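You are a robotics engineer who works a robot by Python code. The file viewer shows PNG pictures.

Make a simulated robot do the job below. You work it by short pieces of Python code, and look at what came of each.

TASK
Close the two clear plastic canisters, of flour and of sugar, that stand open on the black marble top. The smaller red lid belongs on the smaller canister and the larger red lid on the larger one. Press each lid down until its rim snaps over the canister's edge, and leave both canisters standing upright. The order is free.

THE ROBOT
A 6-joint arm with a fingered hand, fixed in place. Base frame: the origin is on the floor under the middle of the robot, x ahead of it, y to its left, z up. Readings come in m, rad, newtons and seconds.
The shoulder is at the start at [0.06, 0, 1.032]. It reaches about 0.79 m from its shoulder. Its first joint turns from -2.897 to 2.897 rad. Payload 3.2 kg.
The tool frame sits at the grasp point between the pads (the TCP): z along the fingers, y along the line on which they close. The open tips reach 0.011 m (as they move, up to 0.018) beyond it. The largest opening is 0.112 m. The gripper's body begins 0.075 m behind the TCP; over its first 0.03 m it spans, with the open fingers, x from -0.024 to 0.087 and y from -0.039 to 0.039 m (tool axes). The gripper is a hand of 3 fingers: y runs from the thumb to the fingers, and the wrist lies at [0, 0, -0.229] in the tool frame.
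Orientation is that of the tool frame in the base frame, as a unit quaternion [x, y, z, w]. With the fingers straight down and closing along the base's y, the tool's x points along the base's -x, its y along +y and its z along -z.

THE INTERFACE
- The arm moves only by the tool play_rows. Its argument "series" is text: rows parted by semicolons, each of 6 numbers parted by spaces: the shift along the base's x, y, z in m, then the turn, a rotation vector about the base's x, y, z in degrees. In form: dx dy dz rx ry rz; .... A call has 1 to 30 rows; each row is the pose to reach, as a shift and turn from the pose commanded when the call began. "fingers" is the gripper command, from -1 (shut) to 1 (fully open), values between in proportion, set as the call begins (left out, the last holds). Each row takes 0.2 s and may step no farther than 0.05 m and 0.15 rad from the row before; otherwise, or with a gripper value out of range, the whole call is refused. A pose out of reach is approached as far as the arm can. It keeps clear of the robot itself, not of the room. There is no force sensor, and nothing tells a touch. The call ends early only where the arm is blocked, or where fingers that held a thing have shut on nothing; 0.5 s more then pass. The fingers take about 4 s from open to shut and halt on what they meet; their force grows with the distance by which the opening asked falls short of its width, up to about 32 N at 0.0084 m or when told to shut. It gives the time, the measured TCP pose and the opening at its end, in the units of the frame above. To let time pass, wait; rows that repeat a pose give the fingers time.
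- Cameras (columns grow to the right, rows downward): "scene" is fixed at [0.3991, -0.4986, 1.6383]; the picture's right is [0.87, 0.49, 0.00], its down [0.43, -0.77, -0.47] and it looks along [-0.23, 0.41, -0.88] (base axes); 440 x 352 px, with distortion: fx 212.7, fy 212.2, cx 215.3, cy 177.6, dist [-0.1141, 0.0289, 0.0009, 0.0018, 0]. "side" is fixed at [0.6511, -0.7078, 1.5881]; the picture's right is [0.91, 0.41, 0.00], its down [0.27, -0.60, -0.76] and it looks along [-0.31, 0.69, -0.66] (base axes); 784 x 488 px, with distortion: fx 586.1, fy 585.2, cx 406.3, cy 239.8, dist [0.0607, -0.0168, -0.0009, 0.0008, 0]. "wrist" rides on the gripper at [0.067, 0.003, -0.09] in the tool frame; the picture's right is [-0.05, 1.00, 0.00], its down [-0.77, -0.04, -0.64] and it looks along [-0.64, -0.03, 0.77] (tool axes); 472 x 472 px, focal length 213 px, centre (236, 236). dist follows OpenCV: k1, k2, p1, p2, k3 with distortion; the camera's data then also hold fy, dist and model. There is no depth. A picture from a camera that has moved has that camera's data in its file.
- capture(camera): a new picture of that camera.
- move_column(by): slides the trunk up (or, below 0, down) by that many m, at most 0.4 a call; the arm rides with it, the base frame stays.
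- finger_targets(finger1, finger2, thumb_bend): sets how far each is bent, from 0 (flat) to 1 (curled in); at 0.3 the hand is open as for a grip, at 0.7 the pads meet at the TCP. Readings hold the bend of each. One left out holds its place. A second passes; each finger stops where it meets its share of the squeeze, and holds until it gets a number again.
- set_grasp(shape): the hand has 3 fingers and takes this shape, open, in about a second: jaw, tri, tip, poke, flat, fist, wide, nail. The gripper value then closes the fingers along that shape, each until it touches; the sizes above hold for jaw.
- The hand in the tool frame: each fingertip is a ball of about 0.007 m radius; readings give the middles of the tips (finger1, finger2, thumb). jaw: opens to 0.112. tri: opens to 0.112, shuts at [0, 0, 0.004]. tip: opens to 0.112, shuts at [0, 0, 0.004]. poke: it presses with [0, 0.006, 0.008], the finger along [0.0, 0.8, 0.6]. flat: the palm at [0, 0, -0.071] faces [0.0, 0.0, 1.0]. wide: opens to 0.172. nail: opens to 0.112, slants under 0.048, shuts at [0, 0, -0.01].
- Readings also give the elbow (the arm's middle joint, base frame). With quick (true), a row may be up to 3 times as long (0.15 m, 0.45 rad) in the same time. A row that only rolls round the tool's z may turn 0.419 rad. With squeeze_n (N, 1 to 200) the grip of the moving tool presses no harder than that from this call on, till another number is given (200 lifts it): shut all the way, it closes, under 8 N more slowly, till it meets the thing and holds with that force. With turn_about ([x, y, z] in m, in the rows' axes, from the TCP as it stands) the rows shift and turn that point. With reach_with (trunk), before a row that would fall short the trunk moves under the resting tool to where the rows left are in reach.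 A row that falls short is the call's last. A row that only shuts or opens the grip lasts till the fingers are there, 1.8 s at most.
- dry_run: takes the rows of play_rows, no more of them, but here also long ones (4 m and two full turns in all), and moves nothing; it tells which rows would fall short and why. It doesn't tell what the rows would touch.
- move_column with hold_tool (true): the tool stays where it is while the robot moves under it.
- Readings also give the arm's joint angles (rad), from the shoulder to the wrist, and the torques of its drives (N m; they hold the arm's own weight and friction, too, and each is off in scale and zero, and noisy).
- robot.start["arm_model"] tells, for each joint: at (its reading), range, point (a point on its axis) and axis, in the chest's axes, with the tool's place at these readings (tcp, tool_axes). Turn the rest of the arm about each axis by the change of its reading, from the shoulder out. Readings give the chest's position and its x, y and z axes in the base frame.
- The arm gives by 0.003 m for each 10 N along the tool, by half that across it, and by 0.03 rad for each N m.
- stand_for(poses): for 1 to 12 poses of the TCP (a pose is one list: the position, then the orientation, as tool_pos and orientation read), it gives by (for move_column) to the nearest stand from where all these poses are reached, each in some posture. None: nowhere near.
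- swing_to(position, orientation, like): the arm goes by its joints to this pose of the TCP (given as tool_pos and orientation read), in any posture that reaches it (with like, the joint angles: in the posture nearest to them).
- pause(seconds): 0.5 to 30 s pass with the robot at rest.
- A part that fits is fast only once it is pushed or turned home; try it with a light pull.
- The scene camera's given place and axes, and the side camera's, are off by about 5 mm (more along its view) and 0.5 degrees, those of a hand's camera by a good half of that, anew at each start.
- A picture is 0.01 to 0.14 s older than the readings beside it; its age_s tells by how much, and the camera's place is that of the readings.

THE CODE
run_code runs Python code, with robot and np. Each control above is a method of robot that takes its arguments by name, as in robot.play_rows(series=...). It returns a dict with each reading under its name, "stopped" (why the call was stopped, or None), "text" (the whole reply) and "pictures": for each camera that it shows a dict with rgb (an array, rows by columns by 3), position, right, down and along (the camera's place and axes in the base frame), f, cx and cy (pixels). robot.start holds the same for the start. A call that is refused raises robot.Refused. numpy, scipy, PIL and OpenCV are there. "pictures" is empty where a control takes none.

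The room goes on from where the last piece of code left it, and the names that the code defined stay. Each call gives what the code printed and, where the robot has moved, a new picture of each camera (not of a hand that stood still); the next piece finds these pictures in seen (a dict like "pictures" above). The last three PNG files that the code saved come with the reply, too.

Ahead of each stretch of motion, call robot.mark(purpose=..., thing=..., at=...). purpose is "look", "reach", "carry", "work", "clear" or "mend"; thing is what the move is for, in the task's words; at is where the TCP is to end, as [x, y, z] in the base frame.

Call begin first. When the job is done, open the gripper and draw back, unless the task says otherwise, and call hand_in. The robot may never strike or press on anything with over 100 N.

Request:
begin()

```text
The code runs in /workdir/runs/start0.
time: 0.0
tool_pos: [0.1656, -0.2248, 1.1881]
orientation: [0.0, 1.0, 0.0, 0.0]
finger_gap: 0.1122
shape: jaw
bend: [0.3, 0.3, 0.3]
fingertips: [[0.0094, 0.0618, 0.0046], [-0.0107, 0.0618, 0.005], [0.0, -0.0632, 0.0047]]
joint angles: [1.131, -0.115, 0.0, 1.477, -0.792, 2.225, 2.789]
joint torques: [-0.23, -3.47, 0.18, -3.87, -0.08, -0.04, 0.05]
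elbow: [0.0605, 0.0016, 1.3293]
trunk travel left (down, up): [-0.515, 0.075]
chest position: [0.0005, -0.0001, 1.0321]
chest axes: [[1.0, 0.0, 0.0001], [0.0, 1.0, 0.0], [-0.0001, 0.0, 1.0]]
at 0 s; pictures: scene, wrist, side
```

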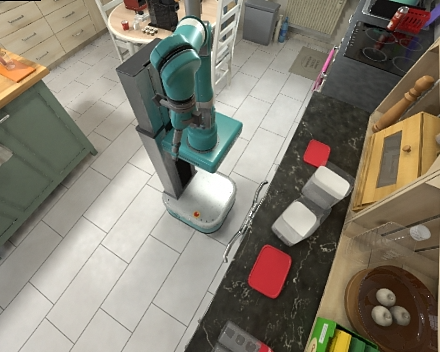

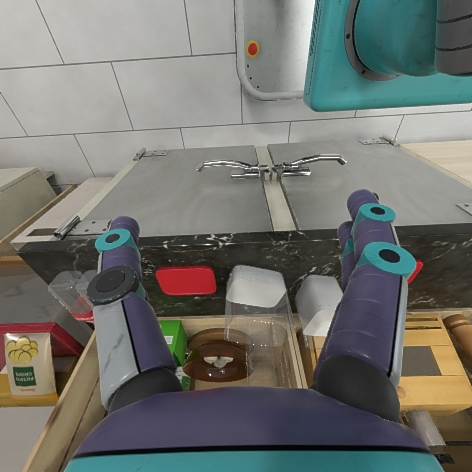

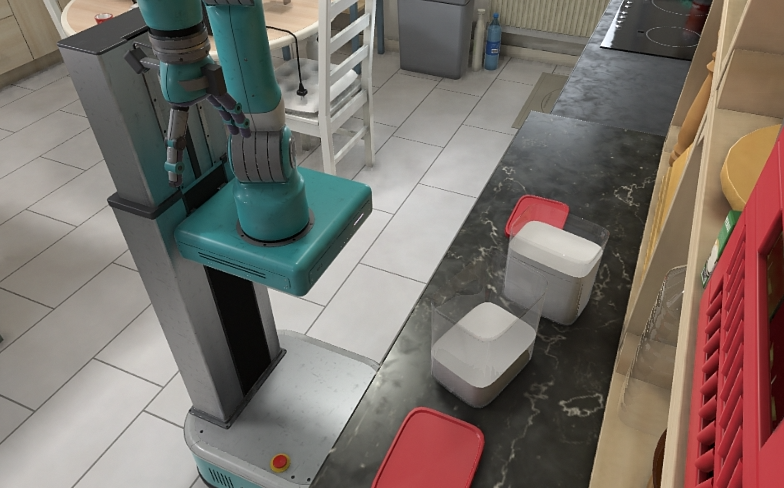

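```python
import cv2, os
from PIL import Image
print(os.getcwd())
S=robot.start
print(S.keys())
for k,v in S['pictures'].items():
    print(k,{a:(b if a!='rgb' else b.shape) for a,b in v.items()})
    Image.fromarray(v['rgb']).save(f'{k}0.png')
print(S['arm_model'])
def crop(img,x0,y0,x1,y1,s,name):
    im=cv2.resize(img[y0:y1,x0:x1],None,fx=s,fy=s,interpolation=cv2.INTER_CUBIC)
    Image.fromarray(im).save(name)
crop(S['pictures']['scene']['rgb'],220,120,380,320,6,'a.png')
crop(S['pictures']['side']['rgb'],360,170,660,488,4,'b.png')
crop(S['pictures']['wrist']['rgb'],130,220,440,380,4,'c.png')
```

```text
/workdir/runs/start0
dict_keys(['stopped', 'text', 'time', 'tool_pos', 'orientation', 'finger_gap', 'shape', 'bend', 'fingertips', 'joint angles', 'joint torques', 'elbow', 'trunk travel left (down, up)', 'chest position', 'chest axes', 'pictures', 'arm_model'])
scene {'position': array([ 0.3991, -0.4986,  1.6383]), 'right': array([0.8699, 0.4933, 0.    ]), 'down': array([ 0.4342, -0.7658, -0.4744]), 'along': array([-0.234 ,  0.4126, -0.8803]), 'f': 212.7, 'cx': 215.3, 'cy': 177.6, 'fy': 212.2, 'dist': array([-0.1141,  0.0289,  0.0009,  0.0018,  0.    ]), 'model': 'radial', 'age_s': 0.012, 'rgb': (352, 440, 3)}
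wrist {'position': array([ 0.0982, -0.2217,  1.2797]), 'right': array([4.620e-02, 9.989e-01, 8.000e-04]), 'down': array([ 0.7706, -0.0361,  0.6363]), 'along': array([ 0.6357, -0.0288, -0.7714]), 'f': 212.8, 'cx': 236.0, 'cy': 236.0, 'age_s': 0.044, 'rgb': (472, 472, 3)}
side {'position': array([ 0.6511, -0.7078,  1.5881]), 'right': array([0.9127, 0.4086, 0.    ]), 'down': array([ 0.2678, -0.5983, -0.7552]), 'along': array([-0.3086,  0.6893, -0.6555]), 'f': 586.1, 'cx': 406.3, 'cy': 239.8, 'fy': 585.2, 'dist': array([ 0.0607, -0.0168, -0.0009,  0.0008,  0.    ]), 'model': 'radial', 'age_s': 0.028, 'rgb': (488, 784, 3)}
{'at': [1.13115, -0.11449, 0.0, 1.47672, -0.79273, 2.22599, 2.78834], 'range': [[-2.86234, 2.86234], [-1.46608, 2.05949], [0.0, 0.0], [0.03491, 2.56563], [-2.86234, 2.86234], [-2.86234, 2.86234], [-3.00197, 3.00197]], 'point': [[0.0601, 0.0, -0.1522], [0.0601, 0.0, 0.0001], [0.0558, 0.0091, 0.0882], [0.06, 0.0001, 0.2978], [0.0919, -0.0676, 0.3482], [0.1658, -0.2249, 0.385], [0.1658, -0.2249, 0.315]], 'axis': [[-0.0001, 0.0, -1.0], [0.9049, 0.4256, 0.0], [0.0, 0.0, 0.0], [0.9049, 0.4256, 0.0], [0.4164, -0.8853, 0.2071], [0.8126, -0.2997, -0.4998], [0.0003, -0.0003, -1.0]], 'slides': [False, False, False, False, False, False, False], 'tcp': [0.1659, -0.2249, 0.1563], 'tool_axes': [[-1.0, -0.0001, -0.0003], [-0.0001, 1.0, -0.0003], [0.0003, -0.0003, -1.0]]}
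at 0 s; pictures: a.png, b.png, c.png
```

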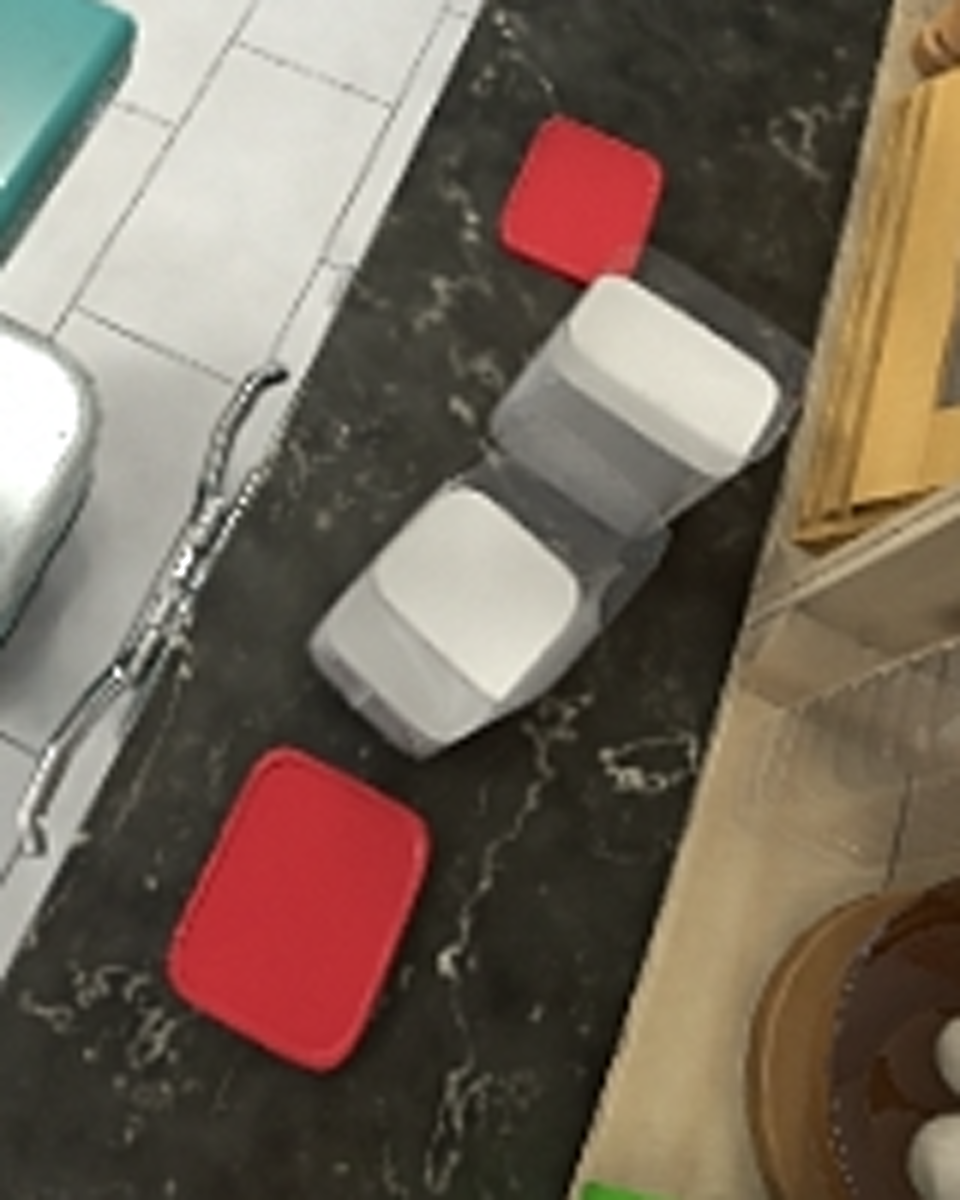

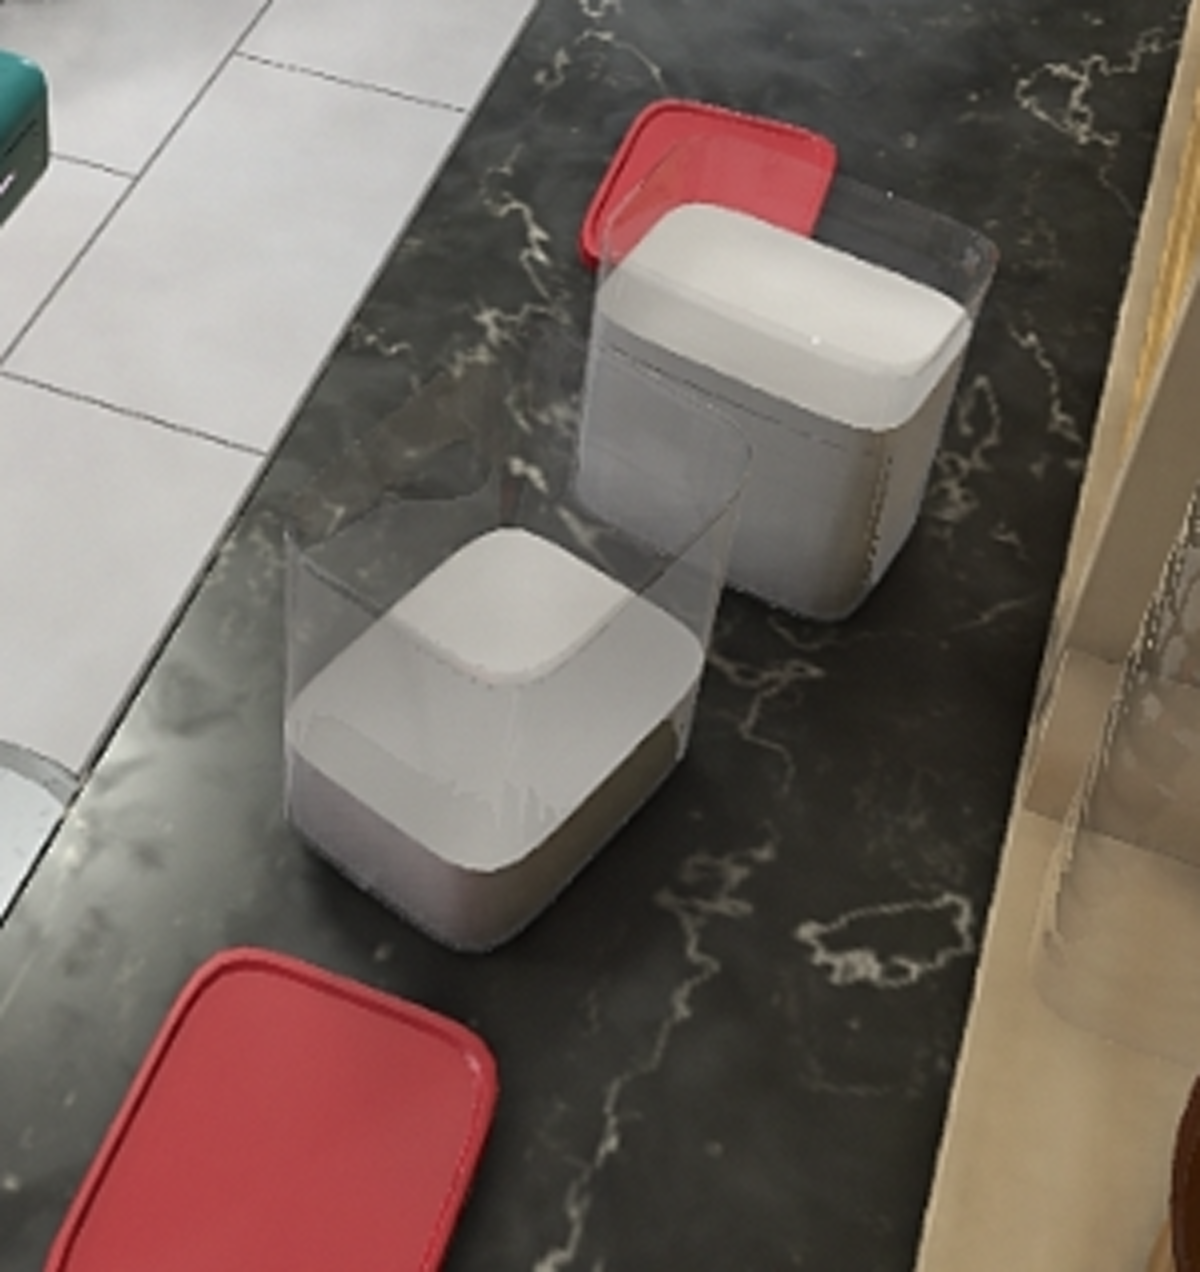

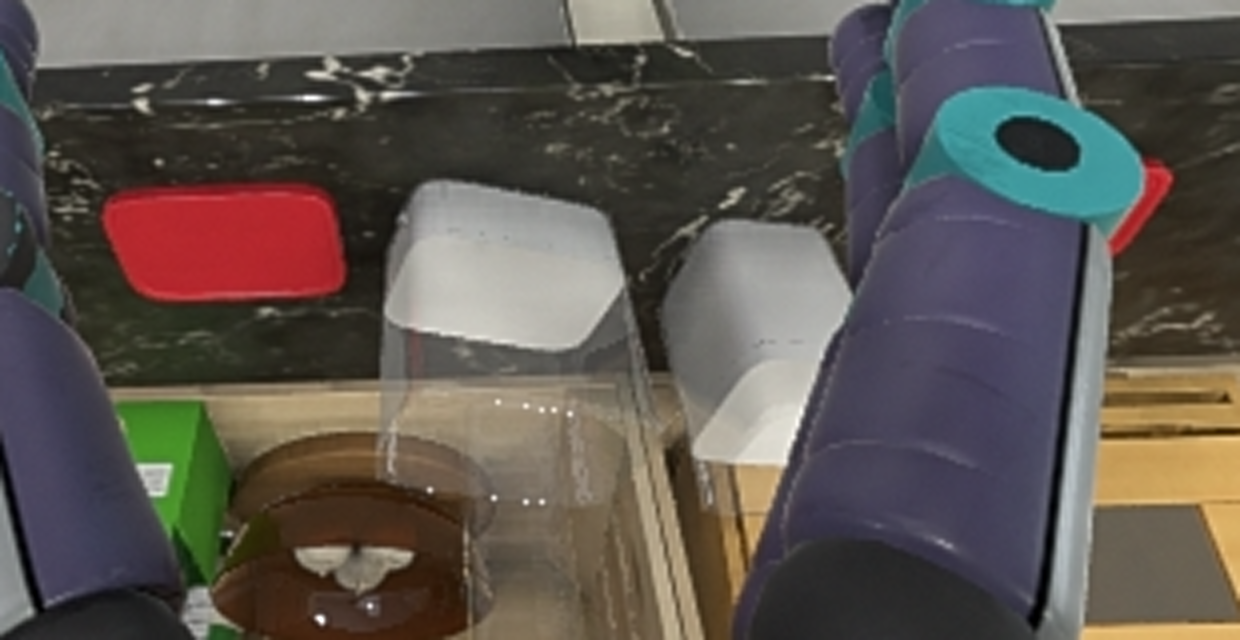

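```python
from scipy.spatial.transform import Rotation as Rot
from scipy.optimize import least_squares
np.set_printoptions(precision=4,suppress=True,linewidth=160)
class Cam:
    def __init__(s,p):
        s.p=np.array(p['position'],float)
        R=np.array([p['right'],p['down'],p['along']],float)
        u,_,vt=np.linalg.svd(R); s.R=u@vt
        s.K=np.array([[p['f'],0,p['cx']],[0,p.get('fy',p['f']),p['cy']],[0,0,1.]])
        s.d=np.array(p.get('dist',np.zeros(5)),float)
        s.rgb=p['rgb']
    def adj(s,v):
        import copy
        c=copy.copy(s); c.p=s.p+s.R.T@v[:3]; c.R=Rot.from_rotvec(v[3:]).as_matrix()@s.R; return c
    def proj(s,P):
        P=np.atleast_2d(P); c=(P-s.p)@s.R.T
        x=c[:,0]/c[:,2]; y=c[:,1]/c[:,2]; r2=x*x+y*y
        k1,k2,p1,p2,k3=s.d
        f=1+k1*r2+k2*r2*r2+k3*r2**3
        xd=x*f+2*p1*x*y+p2*(r2+2*x*x); yd=y*f+p1*(r2+2*y*y)+2*p2*x*y
        return np.c_[s.K[0,0]*xd+s.K[0,2],s.K[1,1]*yd+s.K[1,2]]
    def ray(s,uv):
        uv=np.atleast_2d(np.array(uv,float))
        n=cv2.undistortPointsIter(uv[:,None,:],s.K,s.d,None,None,(3,100,1e-9))[:,0]
        r=np.c_[n,np.ones(len(n))]@s.R
        return r/np.linalg.norm(r,axis=1)[:,None]
    def onz(s,uv,z):
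        r=s.ray(uv); t=(z-s.p[2])/r[:,2]; return s.p+r*t[:,None]
def tri(obs):
    A=np.zeros((3,3));b=np.zeros(3)
    for c,uv in obs:
        r=c.ray(uv)[0];M=np.eye(3)-np.outer(r,r);A+=M;b+=M@c.p
    P=np.linalg.solve(A,b)
    return P,[np.round(c.proj(P)[0]-uv,1) for c,uv in obs]
sc,sd,w0=[Cam(S['pictures'][k]) for k in('scene','side','wrist')]
def redmask(im):
    im=im.astype(int); return ((im[...,0]-im[...,1]>60)&(im[...,0]-im[...,2]>50)&(im[...,1]-im[...,2]<20)).astype(np.uint8)
for c in (sc,sd,w0):
    n,l,st,ce=cv2.connectedComponentsWithStats(redmask(c.rgb))
    for i in range(1,n):
        if st[i,4]>60: print(st[i],ce[i])
    print()
r=robot.capture(camera='side'); print(r['time'],np.abs(r['pictures']['side']['rgb'].astype(int)-sd.rgb).mean())
```

```text
[125   0  12   7  66] [130.8485   2.8788]
[398   9  32  24 461] [414.1432  19.9262]
[390  13  13  17  68] [395.4265  20.9265]
[303 140  28  27 548] [316.4215 153.438 ]
[ 248  245   44   53 1561] [269.5496 271.0711]
[259 343  14   9  79] [264.2025 348.0253]

[  684   127   100   361 20992] [738.2067 353.1704]
[ 505  195   64   41 1527] [536.2613 212.9535]
[ 371  407  113   81 6592] [431.093  452.6684]
[274 456  12  12 111] [279.5946 461.2793]

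[407 260  16  24 132] [415.2955 270.9621]
[ 155  266   61   29 1559] [186.2591 279.914 ]
[ 73 311  20  10 126] [ 84.2857 315.9286]
[  0 323  73  31 758] [ 34.6544 331.1609]

Traceback (most recent call last):
  File "code2", line 44, in <module>
    r=robot.capture(camera='side'); print(r['time'],np.abs(r['pictures']['side']['rgb'].astype(int)-sd.rgb).mean())
                                          ~^^^^^^^^
KeyError: 'time'
at 0 s; pictures: none, as the robot has not moved
```

```python
print(r.keys(), r['text']); print(np.abs(r['pictures']['side']['rgb'].astype(int)-sd.rgb).mean())
print(tri([(sc,(269.5,271.07)),(w0,(186.26,279.9))]))
print(tri([(sc,(316.4,153.4)),(sd,(537,219))]))
# marble ring feature
print(tri([(sc,(220+652/6-.5,120+762/6-.5)),(sd,(360+888/4-.5,170+938/4-.5))]))
print(tri([(sc,(220+462/6-.5,120+405/6-.5)),(sd,(360+525/4-.5,170+470/4-.5))]))
print(tri([(sc,(220+448/6-.5,120+960/6-.5)),(sd,(360+565/4-.5,170+1255/4-.5))]))
```

```text
dict_keys(['stopped', 'text', 'taken', 'pictures']) taken
0.8000698742611799
(array([ 0.5231, -0.3704,  0.931 ]), [array([ 0.7, -0.4]), array([-0.9, -0.5])])
(array([0.5243, 0.168 , 0.8996]), [array([ 0.3, -0.1]), array([-0.5,  0.4])])
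(array([ 0.6794, -0.1945,  0.8973]), [array([ 0.2, -0.1]), array([-0.4,  0.3])])
(array([ 0.5001, -0.0281,  0.8928]), [array([-0.1,  0. ]), array([ 0.2, -0.1])])
(array([ 0.6111, -0.3506,  0.9024]), [array([ 1.1, -0.4]), array([-2.8,  1.6])])
at 0 s; pictures: none, as the robot has not moved
```

```python
def avgcap(cam,n=8):
    L=[robot.capture(camera=cam)['pictures'][cam] for _ in range(n)]
    p=dict(L[-1]); p['rgbf']=np.mean([l['rgb'].astype(np.float32) for l in L],0); p['rgb']=np.round(p['rgbf']).astype(np.uint8)
    c=Cam(p); c.f=p['rgbf']; return c
sc0,sd0,w0=[avgcap(k) for k in('scene','side','wrist')]
def ortho(c,z,xr,yr,res):
    xs=np.arange(xr[1],xr[0],-res); ys=np.arange(yr[1],yr[0],-res)
    X,Y=np.meshgrid(xs,ys,indexing='ij')
    P=np.c_[X.ravel(),Y.ravel(),np.full(X.size,z)]
    uv=c.proj(P); cc=(P-c.p)@c.R.T; uv[(cc[:,2]<=0)|(np.hypot(cc[:,0],cc[:,1])>1.8*cc[:,2])]=-10
    uv=uv.reshape(*X.shape,2).astype(np.float32)
    return cv2.remap(c.rgb,uv[...,0],uv[...,1],cv2.INTER_CUBIC)
Image.fromarray(np.vstack([ortho(c,0.9,(0.35,0.8),(-0.6,0.5),0.001) for c in (sc0,sd0,w0)])).save('a.png')
Image.fromarray(np.vstack([ortho(c,0.0,(-0.8,0.5),(-1.2,1.8),0.003) for c in (sc0,sd0,w0)])).save('b.png')
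```

```text
at 0 s; pictures: a.png, b.png
```

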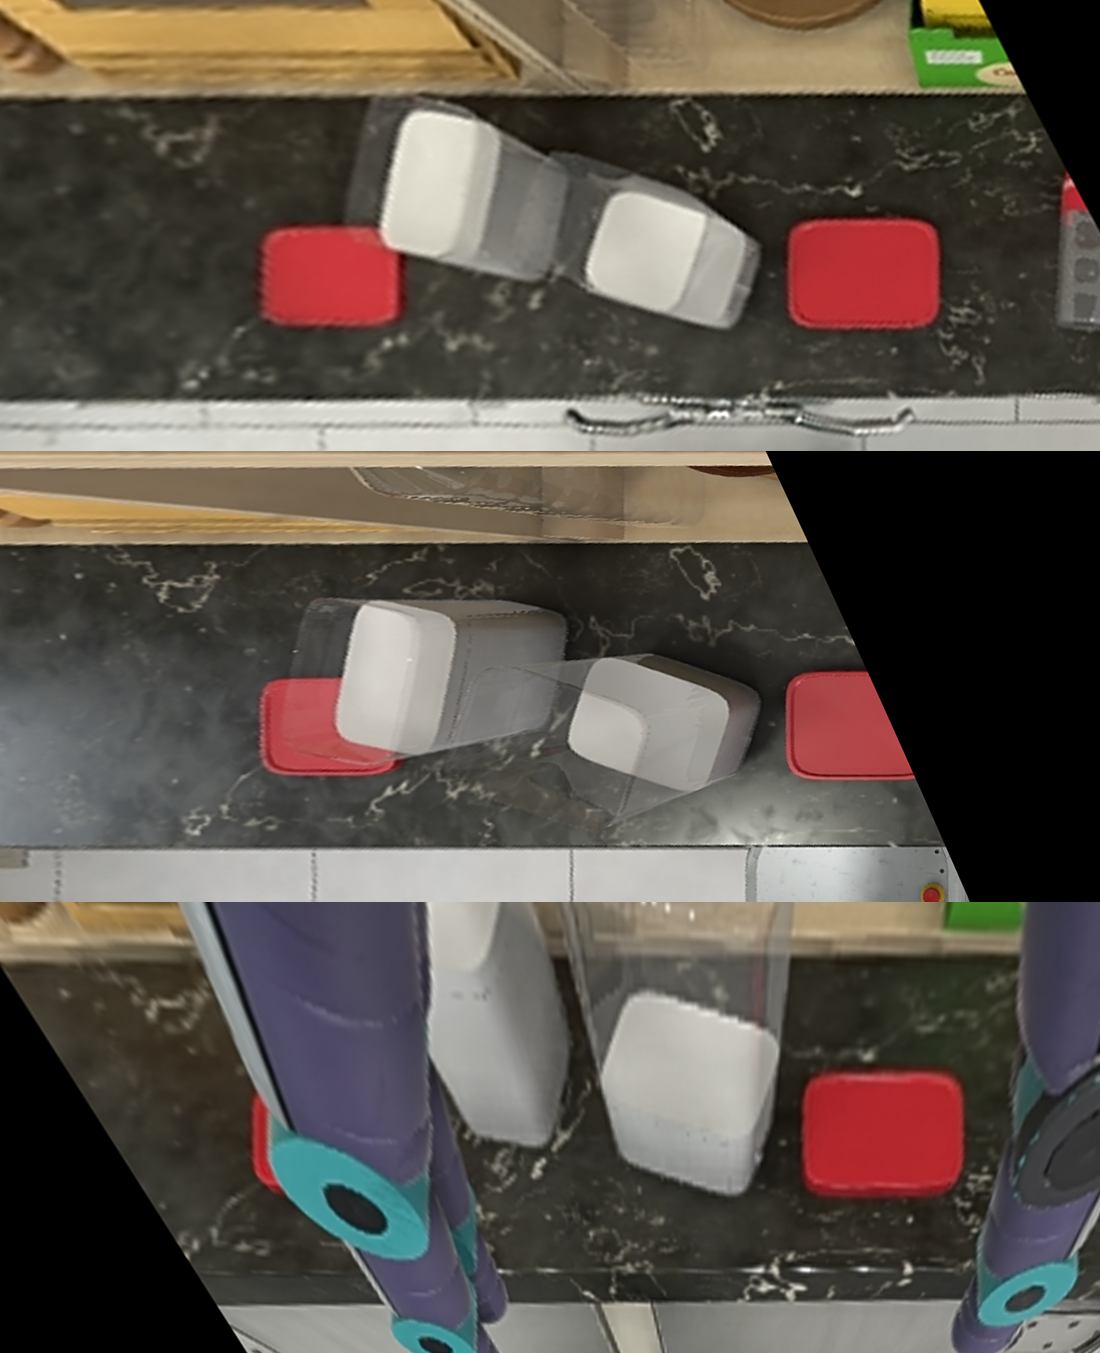

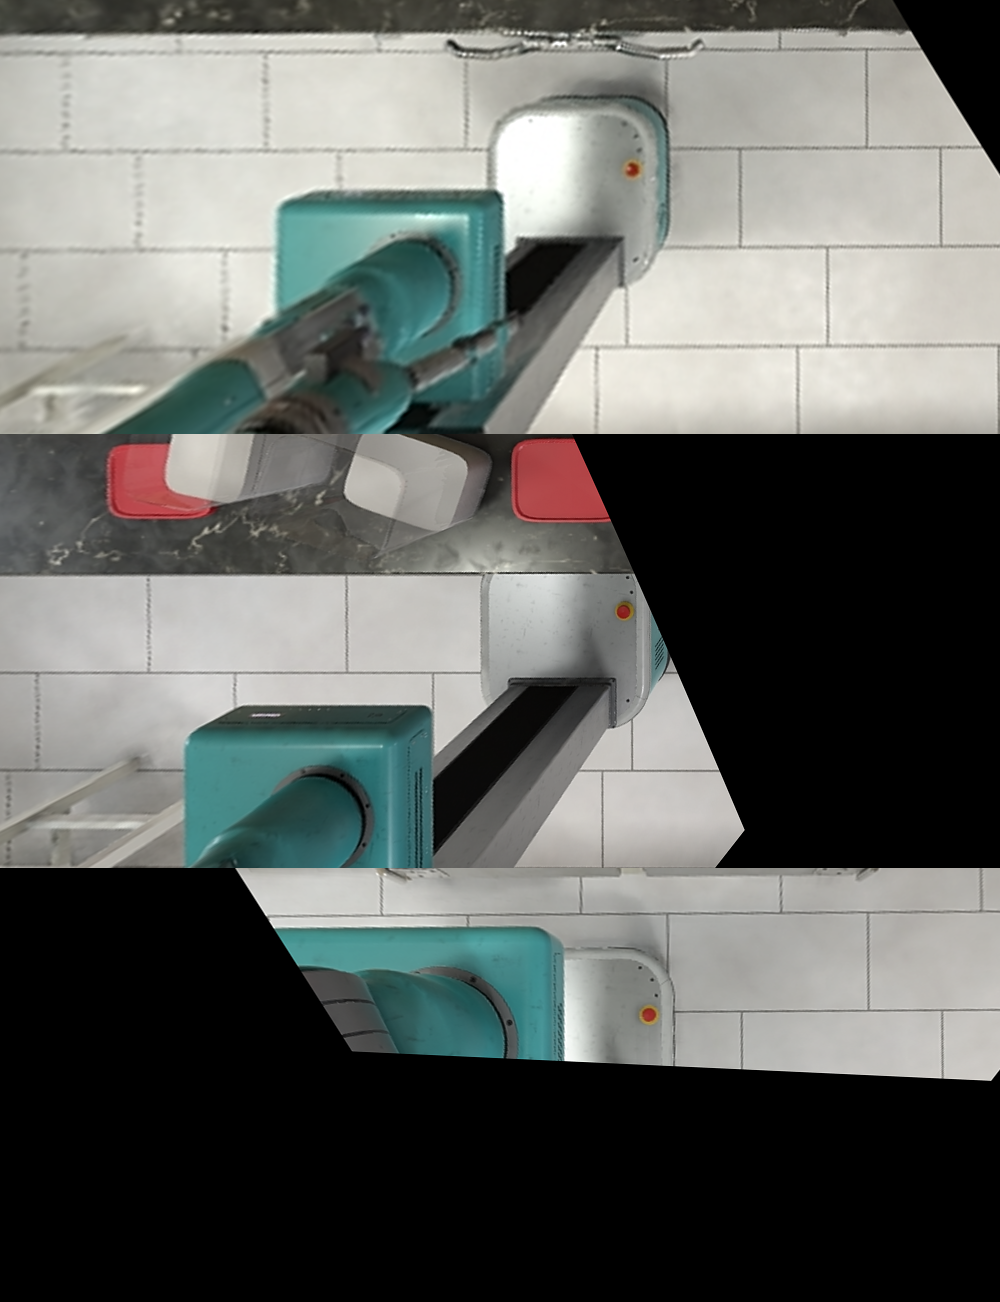

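```python
def gray(c):
    if not hasattr(c,'g'): c.g=(getattr(c,'f',c.rgb).astype(np.float32)).mean(2)
    return c.g
def patch(c,P,half,res):
    a=np.arange(-half,half+1)*res
    X,Y=np.meshgrid(P[0]-a,P[1]-a,indexing='ij')
    Q=np.c_[X.ravel(),Y.ravel(),np.full(X.size,P[2])]
    uv=c.proj(Q).reshape(*X.shape,2).astype(np.float32)
    h,w=c.rgb.shape[:2]
    if uv.min()<0 or uv[...,0].max()>w-1 or uv[...,1].max()>h-1 or (((Q-c.p)@c.R[2])<=0).any(): return None
    return cv2.remap(gray(c),uv[...,0],uv[...,1],cv2.INTER_CUBIC)
def hp(a,s1,s2): return cv2.GaussianBlur(a,(0,0),s1)-cv2.GaussianBlur(a,(0,0),s2)
def match(ca,cb,P,half,res,srch,s1=1.5,s2=6):
    A=patch(ca,P,half,res);B=patch(cb,P,half+srch,res)
    if A is None or B is None: return None
    A=hp(A,s1,s2);B=hp(B,s1,s2)
    m=cv2.matchTemplate(B,A,cv2.TM_CCOEFF_NORMED); i,j=np.unravel_index(m.argmax(),m.shape)
    if i in(0,m.shape[0]-1) or j in (0,m.shape[1]-1): return None
    g=np.array([m[i+1,j]-m[i-1,j],m[i,j+1]-m[i,j-1]])/2
    hxy=(m[i+1,j+1]+m[i-1,j-1]-m[i+1,j-1]-m[i-1,j+1])/4
    H=np.array([[m[i+1,j]+m[i-1,j]-2*m[i,j],hxy],[hxy,m[i,j+1]+m[i,j-1]-2*m[i,j]]])
    ev=np.linalg.eigvalsh(-H)
    if ev[0]<=1e-4: return None
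    d=-np.linalg.solve(H,g)
    Q=np.array([P[0]-(i+d[0]-srch)*res,P[1]-(j+d[1]-srch)*res,P[2]])
    return m[i,j],ev[0]/ev[1],ca.proj(P)[0],cb.proj(Q)[0],Q-P
# counter
cpts=[(0.675,-0.195),(0.665,0.32),(0.68,0.36),(0.47,0.08),(0.46,0.11),(0.43,0.30),(0.46,0.27),(0.45,0.04),(0.5,-0.03),(0.62,-0.28),(0.61,-0.33),(0.66,-0.42),(0.66,-0.47),(0.48,-0.47),(0.44,-0.47),(0.62,0.44),(0.45,0.0),(0.44,-0.12),(0.53,-0.5)]
for a,b,n in((sd0,sc0,'sd-sc'),(sd0,w0,'sd-w'),(sc0,w0,'sc-w')):
    for p in cpts:
        m=match(a,b,np.array([*p,0.915]),26,0.001,16,2,7)
        if m and m[0]>0.55: print(n,p,round(m[0],2),round(m[1],2),m[4])
fp=[(0.5-r*0.003,1.8-c*0.003) for c,r in [(466,148),(466,50),(266,150),(66,150),(138,150),(138,248),(225,248),(25,250),(340,150),(667,148),(667,49),(740,148),(740,246),(866,148),(866,49),(940,148),(828,246),(626,346),(597,346),(780,49)]]
for a,b,n in((sc0,sd0,'sc-sd'),(sc0,w0,'sc-w')):
    for p in fp:
        m=match(a,b,np.array([*p,0.0]),18,0.003,16,1.5,5)
        if m and m[0]>0.55: print(n,np.round(p,3),round(m[0],2),round(m[1],2),m[4])
crop(sd0.rgb,110,20,330,230,5,'a.png'); crop(sc0.rgb,140,80,250,240,7,'b.png'); crop(sd0.rgb,0,0,784,488,2,'c.png')
```

```text
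sd-sc (0.675, -0.195) 0.92 0.69 [-0.0085  0.0046  0.    ]
sd-sc (0.665, 0.32) 0.87 0.59 [-0.0089  0.0065  0.    ]
sd-sc (0.68, 0.36) 0.59 0.23 [-0.0083  0.0062  0.    ]
sd-sc (0.47, 0.08) 0.89 0.52 [-0.0084  0.0064  0.    ]
sd-sc (0.46, 0.11) 0.86 0.57 [-0.0077  0.0072  0.    ]
sd-sc (0.43, 0.3) 0.87 0.16 [-0.0094  0.0095  0.    ]
sd-sc (0.46, 0.27) 0.76 0.33 [-0.009   0.0089  0.    ]
sd-sc (0.45, 0.04) 0.9 0.6 [-0.0079  0.006   0.    ]
sd-sc (0.5, -0.03) 0.55 0.32 [-0.0066  0.0054  0.    ]
sd-sc (0.62, -0.28) 0.88 0.25 [-0.0073  0.0052  0.    ]
sd-sc (0.62, 0.44) 0.81 0.55 [-0.0099  0.0089  0.    ]
sd-sc (0.45, 0.0) 0.86 0.65 [-0.0079  0.0059  0.    ]
sd-w (0.665, 0.32) 0.91 0.72 [0.009  0.0116 0.    ]
sd-w (0.68, 0.36) 0.77 0.51 [0.0095 0.0123 0.    ]
sd-w (0.5, -0.03) 0.7 0.28 [0.0116 0.0054 0.    ]
sd-w (0.44, -0.12) 0.61 0.53 [0.0102 0.005  0.    ]
sc-sd [0.056 0.402] 0.83 0.03 [0.0296 0.0297 0.    ]
sc-sd [0.05  1.002] 0.72 0.05 [ 0.0385 -0.0251  0.    ]
sc-sd [0.05  1.602] 0.63 0.05 [ 0.0395 -0.0087  0.    ]
sc-sd [0.05  1.386] 0.72 0.07 [ 0.0401 -0.0316  0.    ]
sc-sd [-0.244  1.386] 0.82 0.26 [ 0.0339 -0.0336  0.    ]
sc-sd [-0.244  1.125] 0.9 0.23 [ 0.0333 -0.0303  0.    ]
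sc-sd [-0.25   1.725] 0.8 0.18 [ 0.0363 -0.0389  0.    ]
sc-sd [0.05 0.78] 0.72 0.14 [ 0.0364 -0.0224  0.    ]
sc-sd [-0.538 -0.078] 0.94 0.59 [ 0.0309 -0.0153  0.    ]
sc-sd [-0.538  0.009] 0.64 0.27 [ 0.033  -0.0128  0.    ]
sc-w [ 0.353 -0.201] 0.64 0.03 [ 0.0129 -0.0394  0.    ]
sc-w [ 0.056 -0.42 ] 0.97 0.43 [ 0.0151 -0.0048  0.    ]
sc-w [ 0.056 -0.798] 0.97 0.43 [ 0.0155 -0.0049  0.    ]
sc-w [ 0.353 -0.798] 0.95 0.45 [ 0.0148 -0.0045  0.    ]
sc-w [ 0.056 -1.02 ] 0.97 0.54 [ 0.0157 -0.005   0.    ]
sc-w [ 0.353 -0.54 ] 0.92 0.56 [ 0.0147 -0.0039  0.    ]
at 0 s; pictures: a.png, b.png, c.png
```

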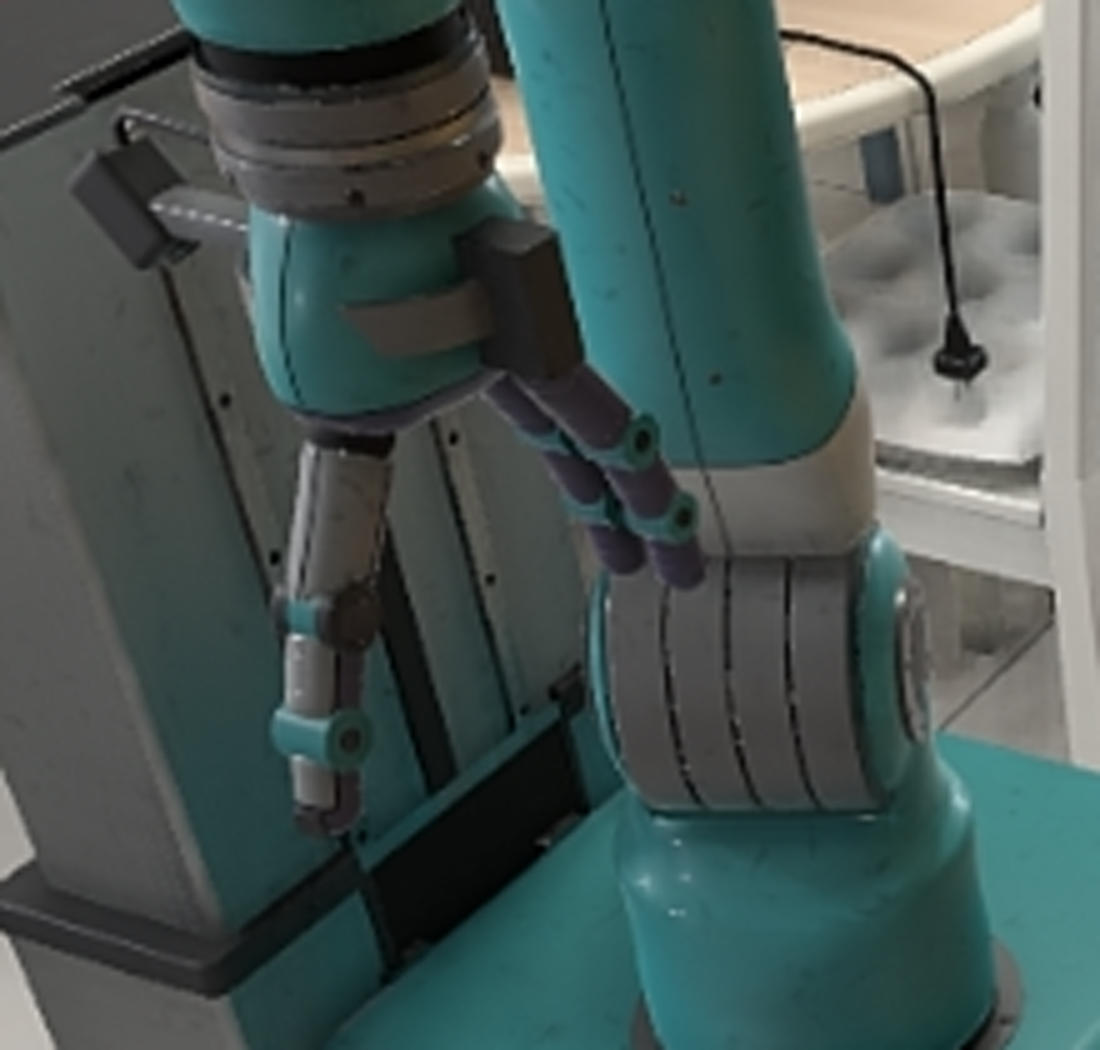

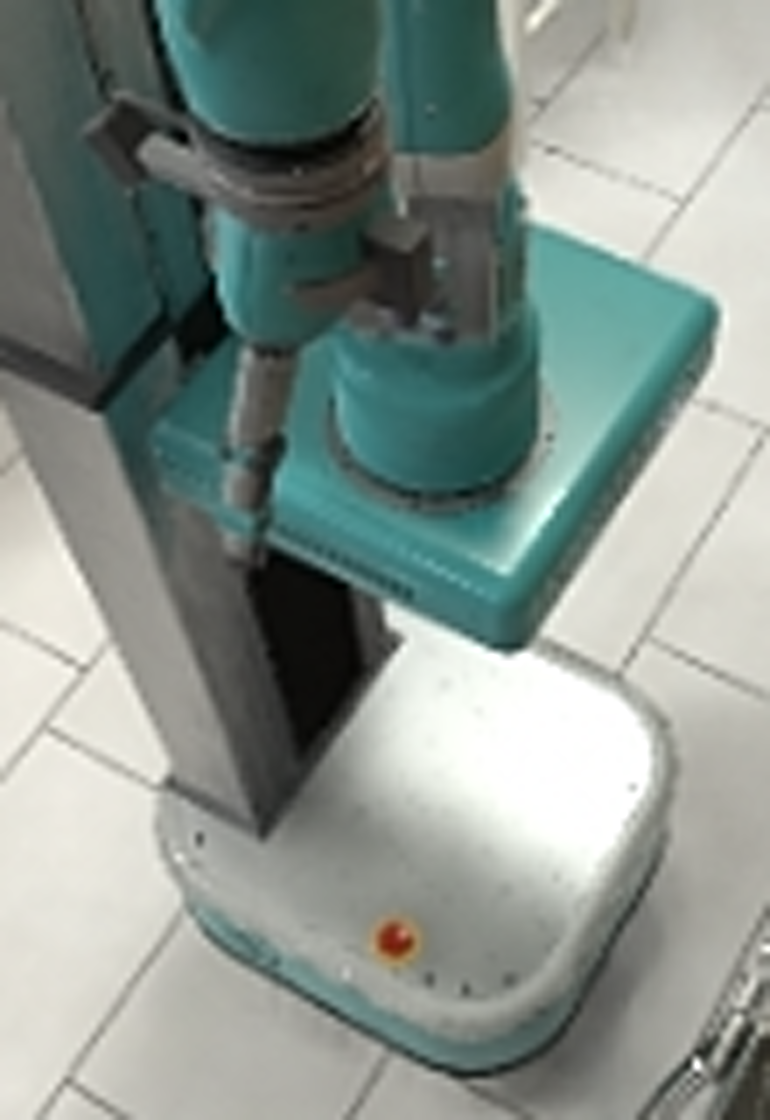

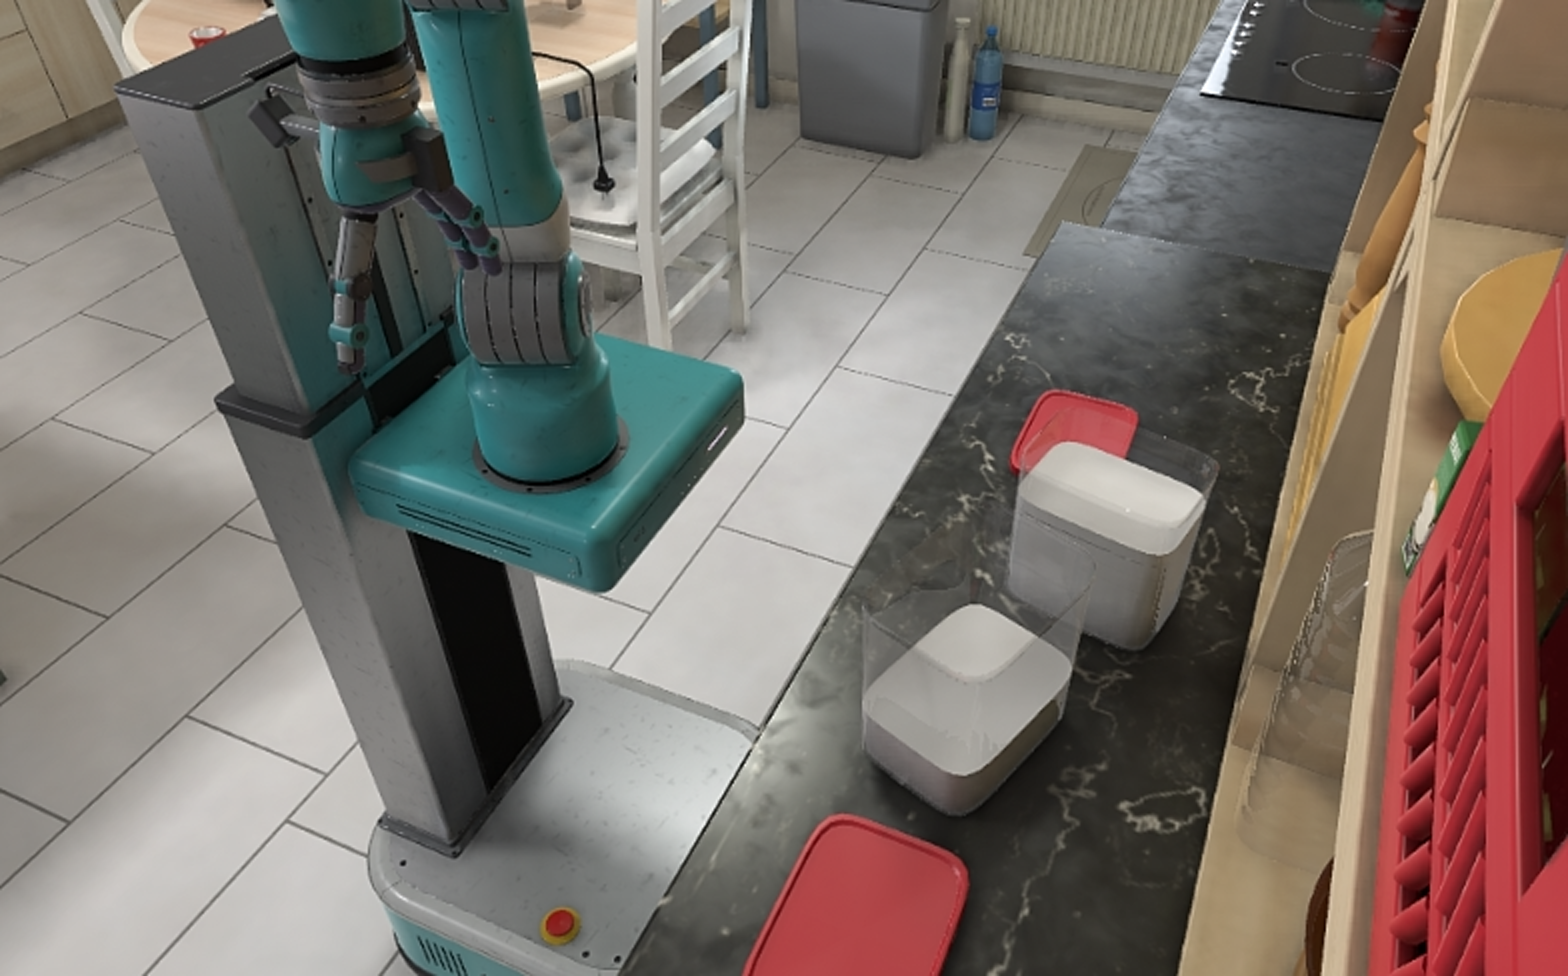

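```python
def pose(r): return np.array(r['tool_pos']),Rot.from_quat(r['orientation'])
def tipsW(r):
    p,R=pose(r); return p+R.apply(np.array(r['fingertips']))
print(sd0.proj(tipsW(S)),sc0.proj(tipsW(S)),w0.proj(tipsW(S)))
print('boxR',tri([(sd0,(110+520/5,20+290/5)),(sc0,(140+395/7,80+262/7))]))
print('boxL',tri([(sd0,(110+130/5,20+200/5)),(sc0,(140+120/7,80+138/7))]))
views={'sc':('scene',sc0),'sd':('side',sd0),'w0':('wrist',w0)}
OBS=[] # (kind, [(view,uv,sigma)], extra)
for a,b in(('sd','sc'),('sd','w0')):
    for p in cpts:
        m=match(views[a][1],views[b][1],np.array([*p,0.915]),26,0.001,16,2,7)
        if m and m[0]>0.7 and m[1]>0.2: OBS.append(('counter',[(a,m[2],0.3),(b,m[3],0.25)],None))
for a,b in(('sc','sd'),('sc','w0')):
    for p in fp:
        m=match(views[a][1],views[b][1],np.array([*p,0.0]),18,0.003,16,1.5,5)
        if m and m[0]>0.7 and m[1]>0.12: OBS.append(('floor',[(a,m[2],0.25),(b,m[3],0.3)],None))
T=tipsW(S)
def cv(x0,y0,s,x,y): return np.array([x0+(x+.5)/s-.5,y0+(y+.5)/s-.5])
OBS.append(('known',[('sd',cv(110,20,5,623,553),0.8)],T[0]))
OBS.append(('known',[('sd',cv(110,20,5,682,565),0.8)],T[1]))
OBS.append(('known',[('sd',cv(110,20,5,328,808),0.8),('sc',cv(140,80,7,245,548),0.7)],T[2]))
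OBS.append(('free',[('sc',np.array([269.55,271.07]),0.5),('w0',np.array([186.26,280.2]),0.7)],None))
def BA(OBS,verbose=True):
    P0=[]
    for k,o,e in OBS:
        if k=='known': P0.append(e)
        elif k=='floor': P0.append(views[o[0][0]][1].onz(o[0][1],0)[0])
        elif k=='counter': P0.append(views[o[0][0]][1].onz(o[0][1],0.915)[0])
        else: P0.append(tri([(views[v][1],uv) for v,uv,s in o])[0])
    P0=np.array(P0); wv=[v for v in views if views[v][0]=='wrist']
    nb=19+6*len(wv)
    byv={v:[(i,uv,s) for i,(k,o,e) in enumerate(OBS) for vv,uv,s in o if vv==v] for v in views}
    byv={v:(np.array([a[0] for a in L]),np.array([a[1] for a in L]),np.array([a[2] for a in L])) for v,L in byv.items() if L}
    kinds=np.array([o[0] for o in OBS])
    def cams(x):
        off={'scene':x[0:6],'side':x[6:12],'wrist':x[12:18]}
        return {v:c.adj(off[t]+(x[19+6*wv.index(v):25+6*wv.index(v)] if t=='wrist' else 0)) for v,(t,c) in views.items()}
    def res(x):
        C=cams(x);P=x[nb:].reshape(-1,3);r=[]
        for v,(i,uv,s) in byv.items(): r.append(((C[v].proj(P[i])-uv)/s[:,None]).ravel())
        r.append(P[kinds=='floor',2]/0.001); r.append((P[kinds=='counter',2]-x[18])/0.0001); r.append(((P-P0)[kinds=='known']/0.0005).ravel())
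        sg=np.array([.004,.004,.008,.007,.007,.007])
        r+= [x[0:6]/sg,x[6:12]/sg,x[12:18]/(sg*.55)]
        r.append((x[19:nb].reshape(-1,6)/np.array([.0004]*3+[.0015]*3)).ravel())
        return np.concatenate(r)
    x0=np.r_[np.zeros(18),0.915,np.zeros(6*len(wv)),P0.ravel()]
    s=least_squares(res,x0,loss='soft_l1',f_scale=2,x_scale=0.001,max_nfev=60)
    cov=np.linalg.inv(s.jac.T@s.jac); x=s.x
    if verbose:
        print('rms',np.sqrt(np.mean(s.fun**2)),'max',np.abs(s.fun).max(),'zc',x[18],np.sqrt(cov[18,18]))
        print(x[:18].reshape(3,6)); print(np.sqrt(np.diag(cov))[:18].reshape(3,6)); print(x[19:nb].reshape(-1,6))
    return cams(x),{'scene':x[0:6],'side':x[6:12],'wrist':x[12:18]},x[18],x[nb:].reshape(-1,3)
C,OFF,ZC,PP=BA(OBS)
```

```text
[[235.9555 126.1589]
 [248.5329 129.6478]
 [178.4143 176.3961]] [[199.1258 125.7741]
 [205.2279 128.5037]
 [176.5885 159.3567]] [[355.1352 199.7359]
 [344.0189 230.0794]
 [123.0384 223.5827]]
boxR (array([ 0.1906, -0.2185,  1.2833]), [array([ 0.3, -0.1]), array([-0.1,  0.1])])
boxL (array([ 0.0689, -0.2107,  1.2783]), [array([ 0.9, -0.2]), array([-0.4,  0.1])])
rms 0.3432085328292186 max 2.417231535891233 zc 0.9275195399101206 0.0022494626014528643
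[[ 0.0014  0.0003  0.      0.0053 -0.0076  0.0022]
 [ 0.0025 -0.0018  0.0069 -0.0057  0.0017  0.0002]
 [-0.0006 -0.      0.0016  0.0015 -0.0002 -0.0044]]
[[0.002  0.0019 0.0034 0.0026 0.0029 0.003 ]
 [0.0026 0.0022 0.0042 0.0023 0.0029 0.0027]
 [0.0016 0.0019 0.0017 0.0029 0.0029 0.0028]]
[[-0.     -0.      0.      0.0002 -0.     -0.0006]]
at 0 s; pictures: none, as the robot has not moved
```

```python
def enh(c,x0,y0,x1,y1,s,gain=4,sig=4):
    f=getattr(c,'f',c.rgb).astype(np.float32)
    b=cv2.medianBlur(c.rgb,2*sig+1).astype(np.float32)
    e=np.clip(b*0.7+35+np.clip((f-b)*gain,-80,80),0,255).astype(np.uint8)
    return cv2.resize(e[y0:y1,x0:x1],None,fx=s,fy=s,interpolation=cv2.INTER_CUBIC)
def stretch(c,x0,y0,x1,y1,s,lo,hi):
    f=getattr(c,'f',c.rgb).astype(np.float32)[y0:y1,x0:x1]
    f=cv2.resize(f,None,fx=s,fy=s,interpolation=cv2.INTER_CUBIC)
    return np.clip((f-lo)/(hi-lo)*255,0,255).astype(np.uint8)
Image.fromarray(stretch(sd0,420,240,570,420,7,40,170)).save('a.png')
Image.fromarray(enh(sd0,490,185,620,335,8)).save('b.png')
Image.fromarray(stretch(sc0,262,152,362,252,11,30,200)).save('c.png')
```

```text
at 0 s; pictures: a.png, b.png, c.png
```

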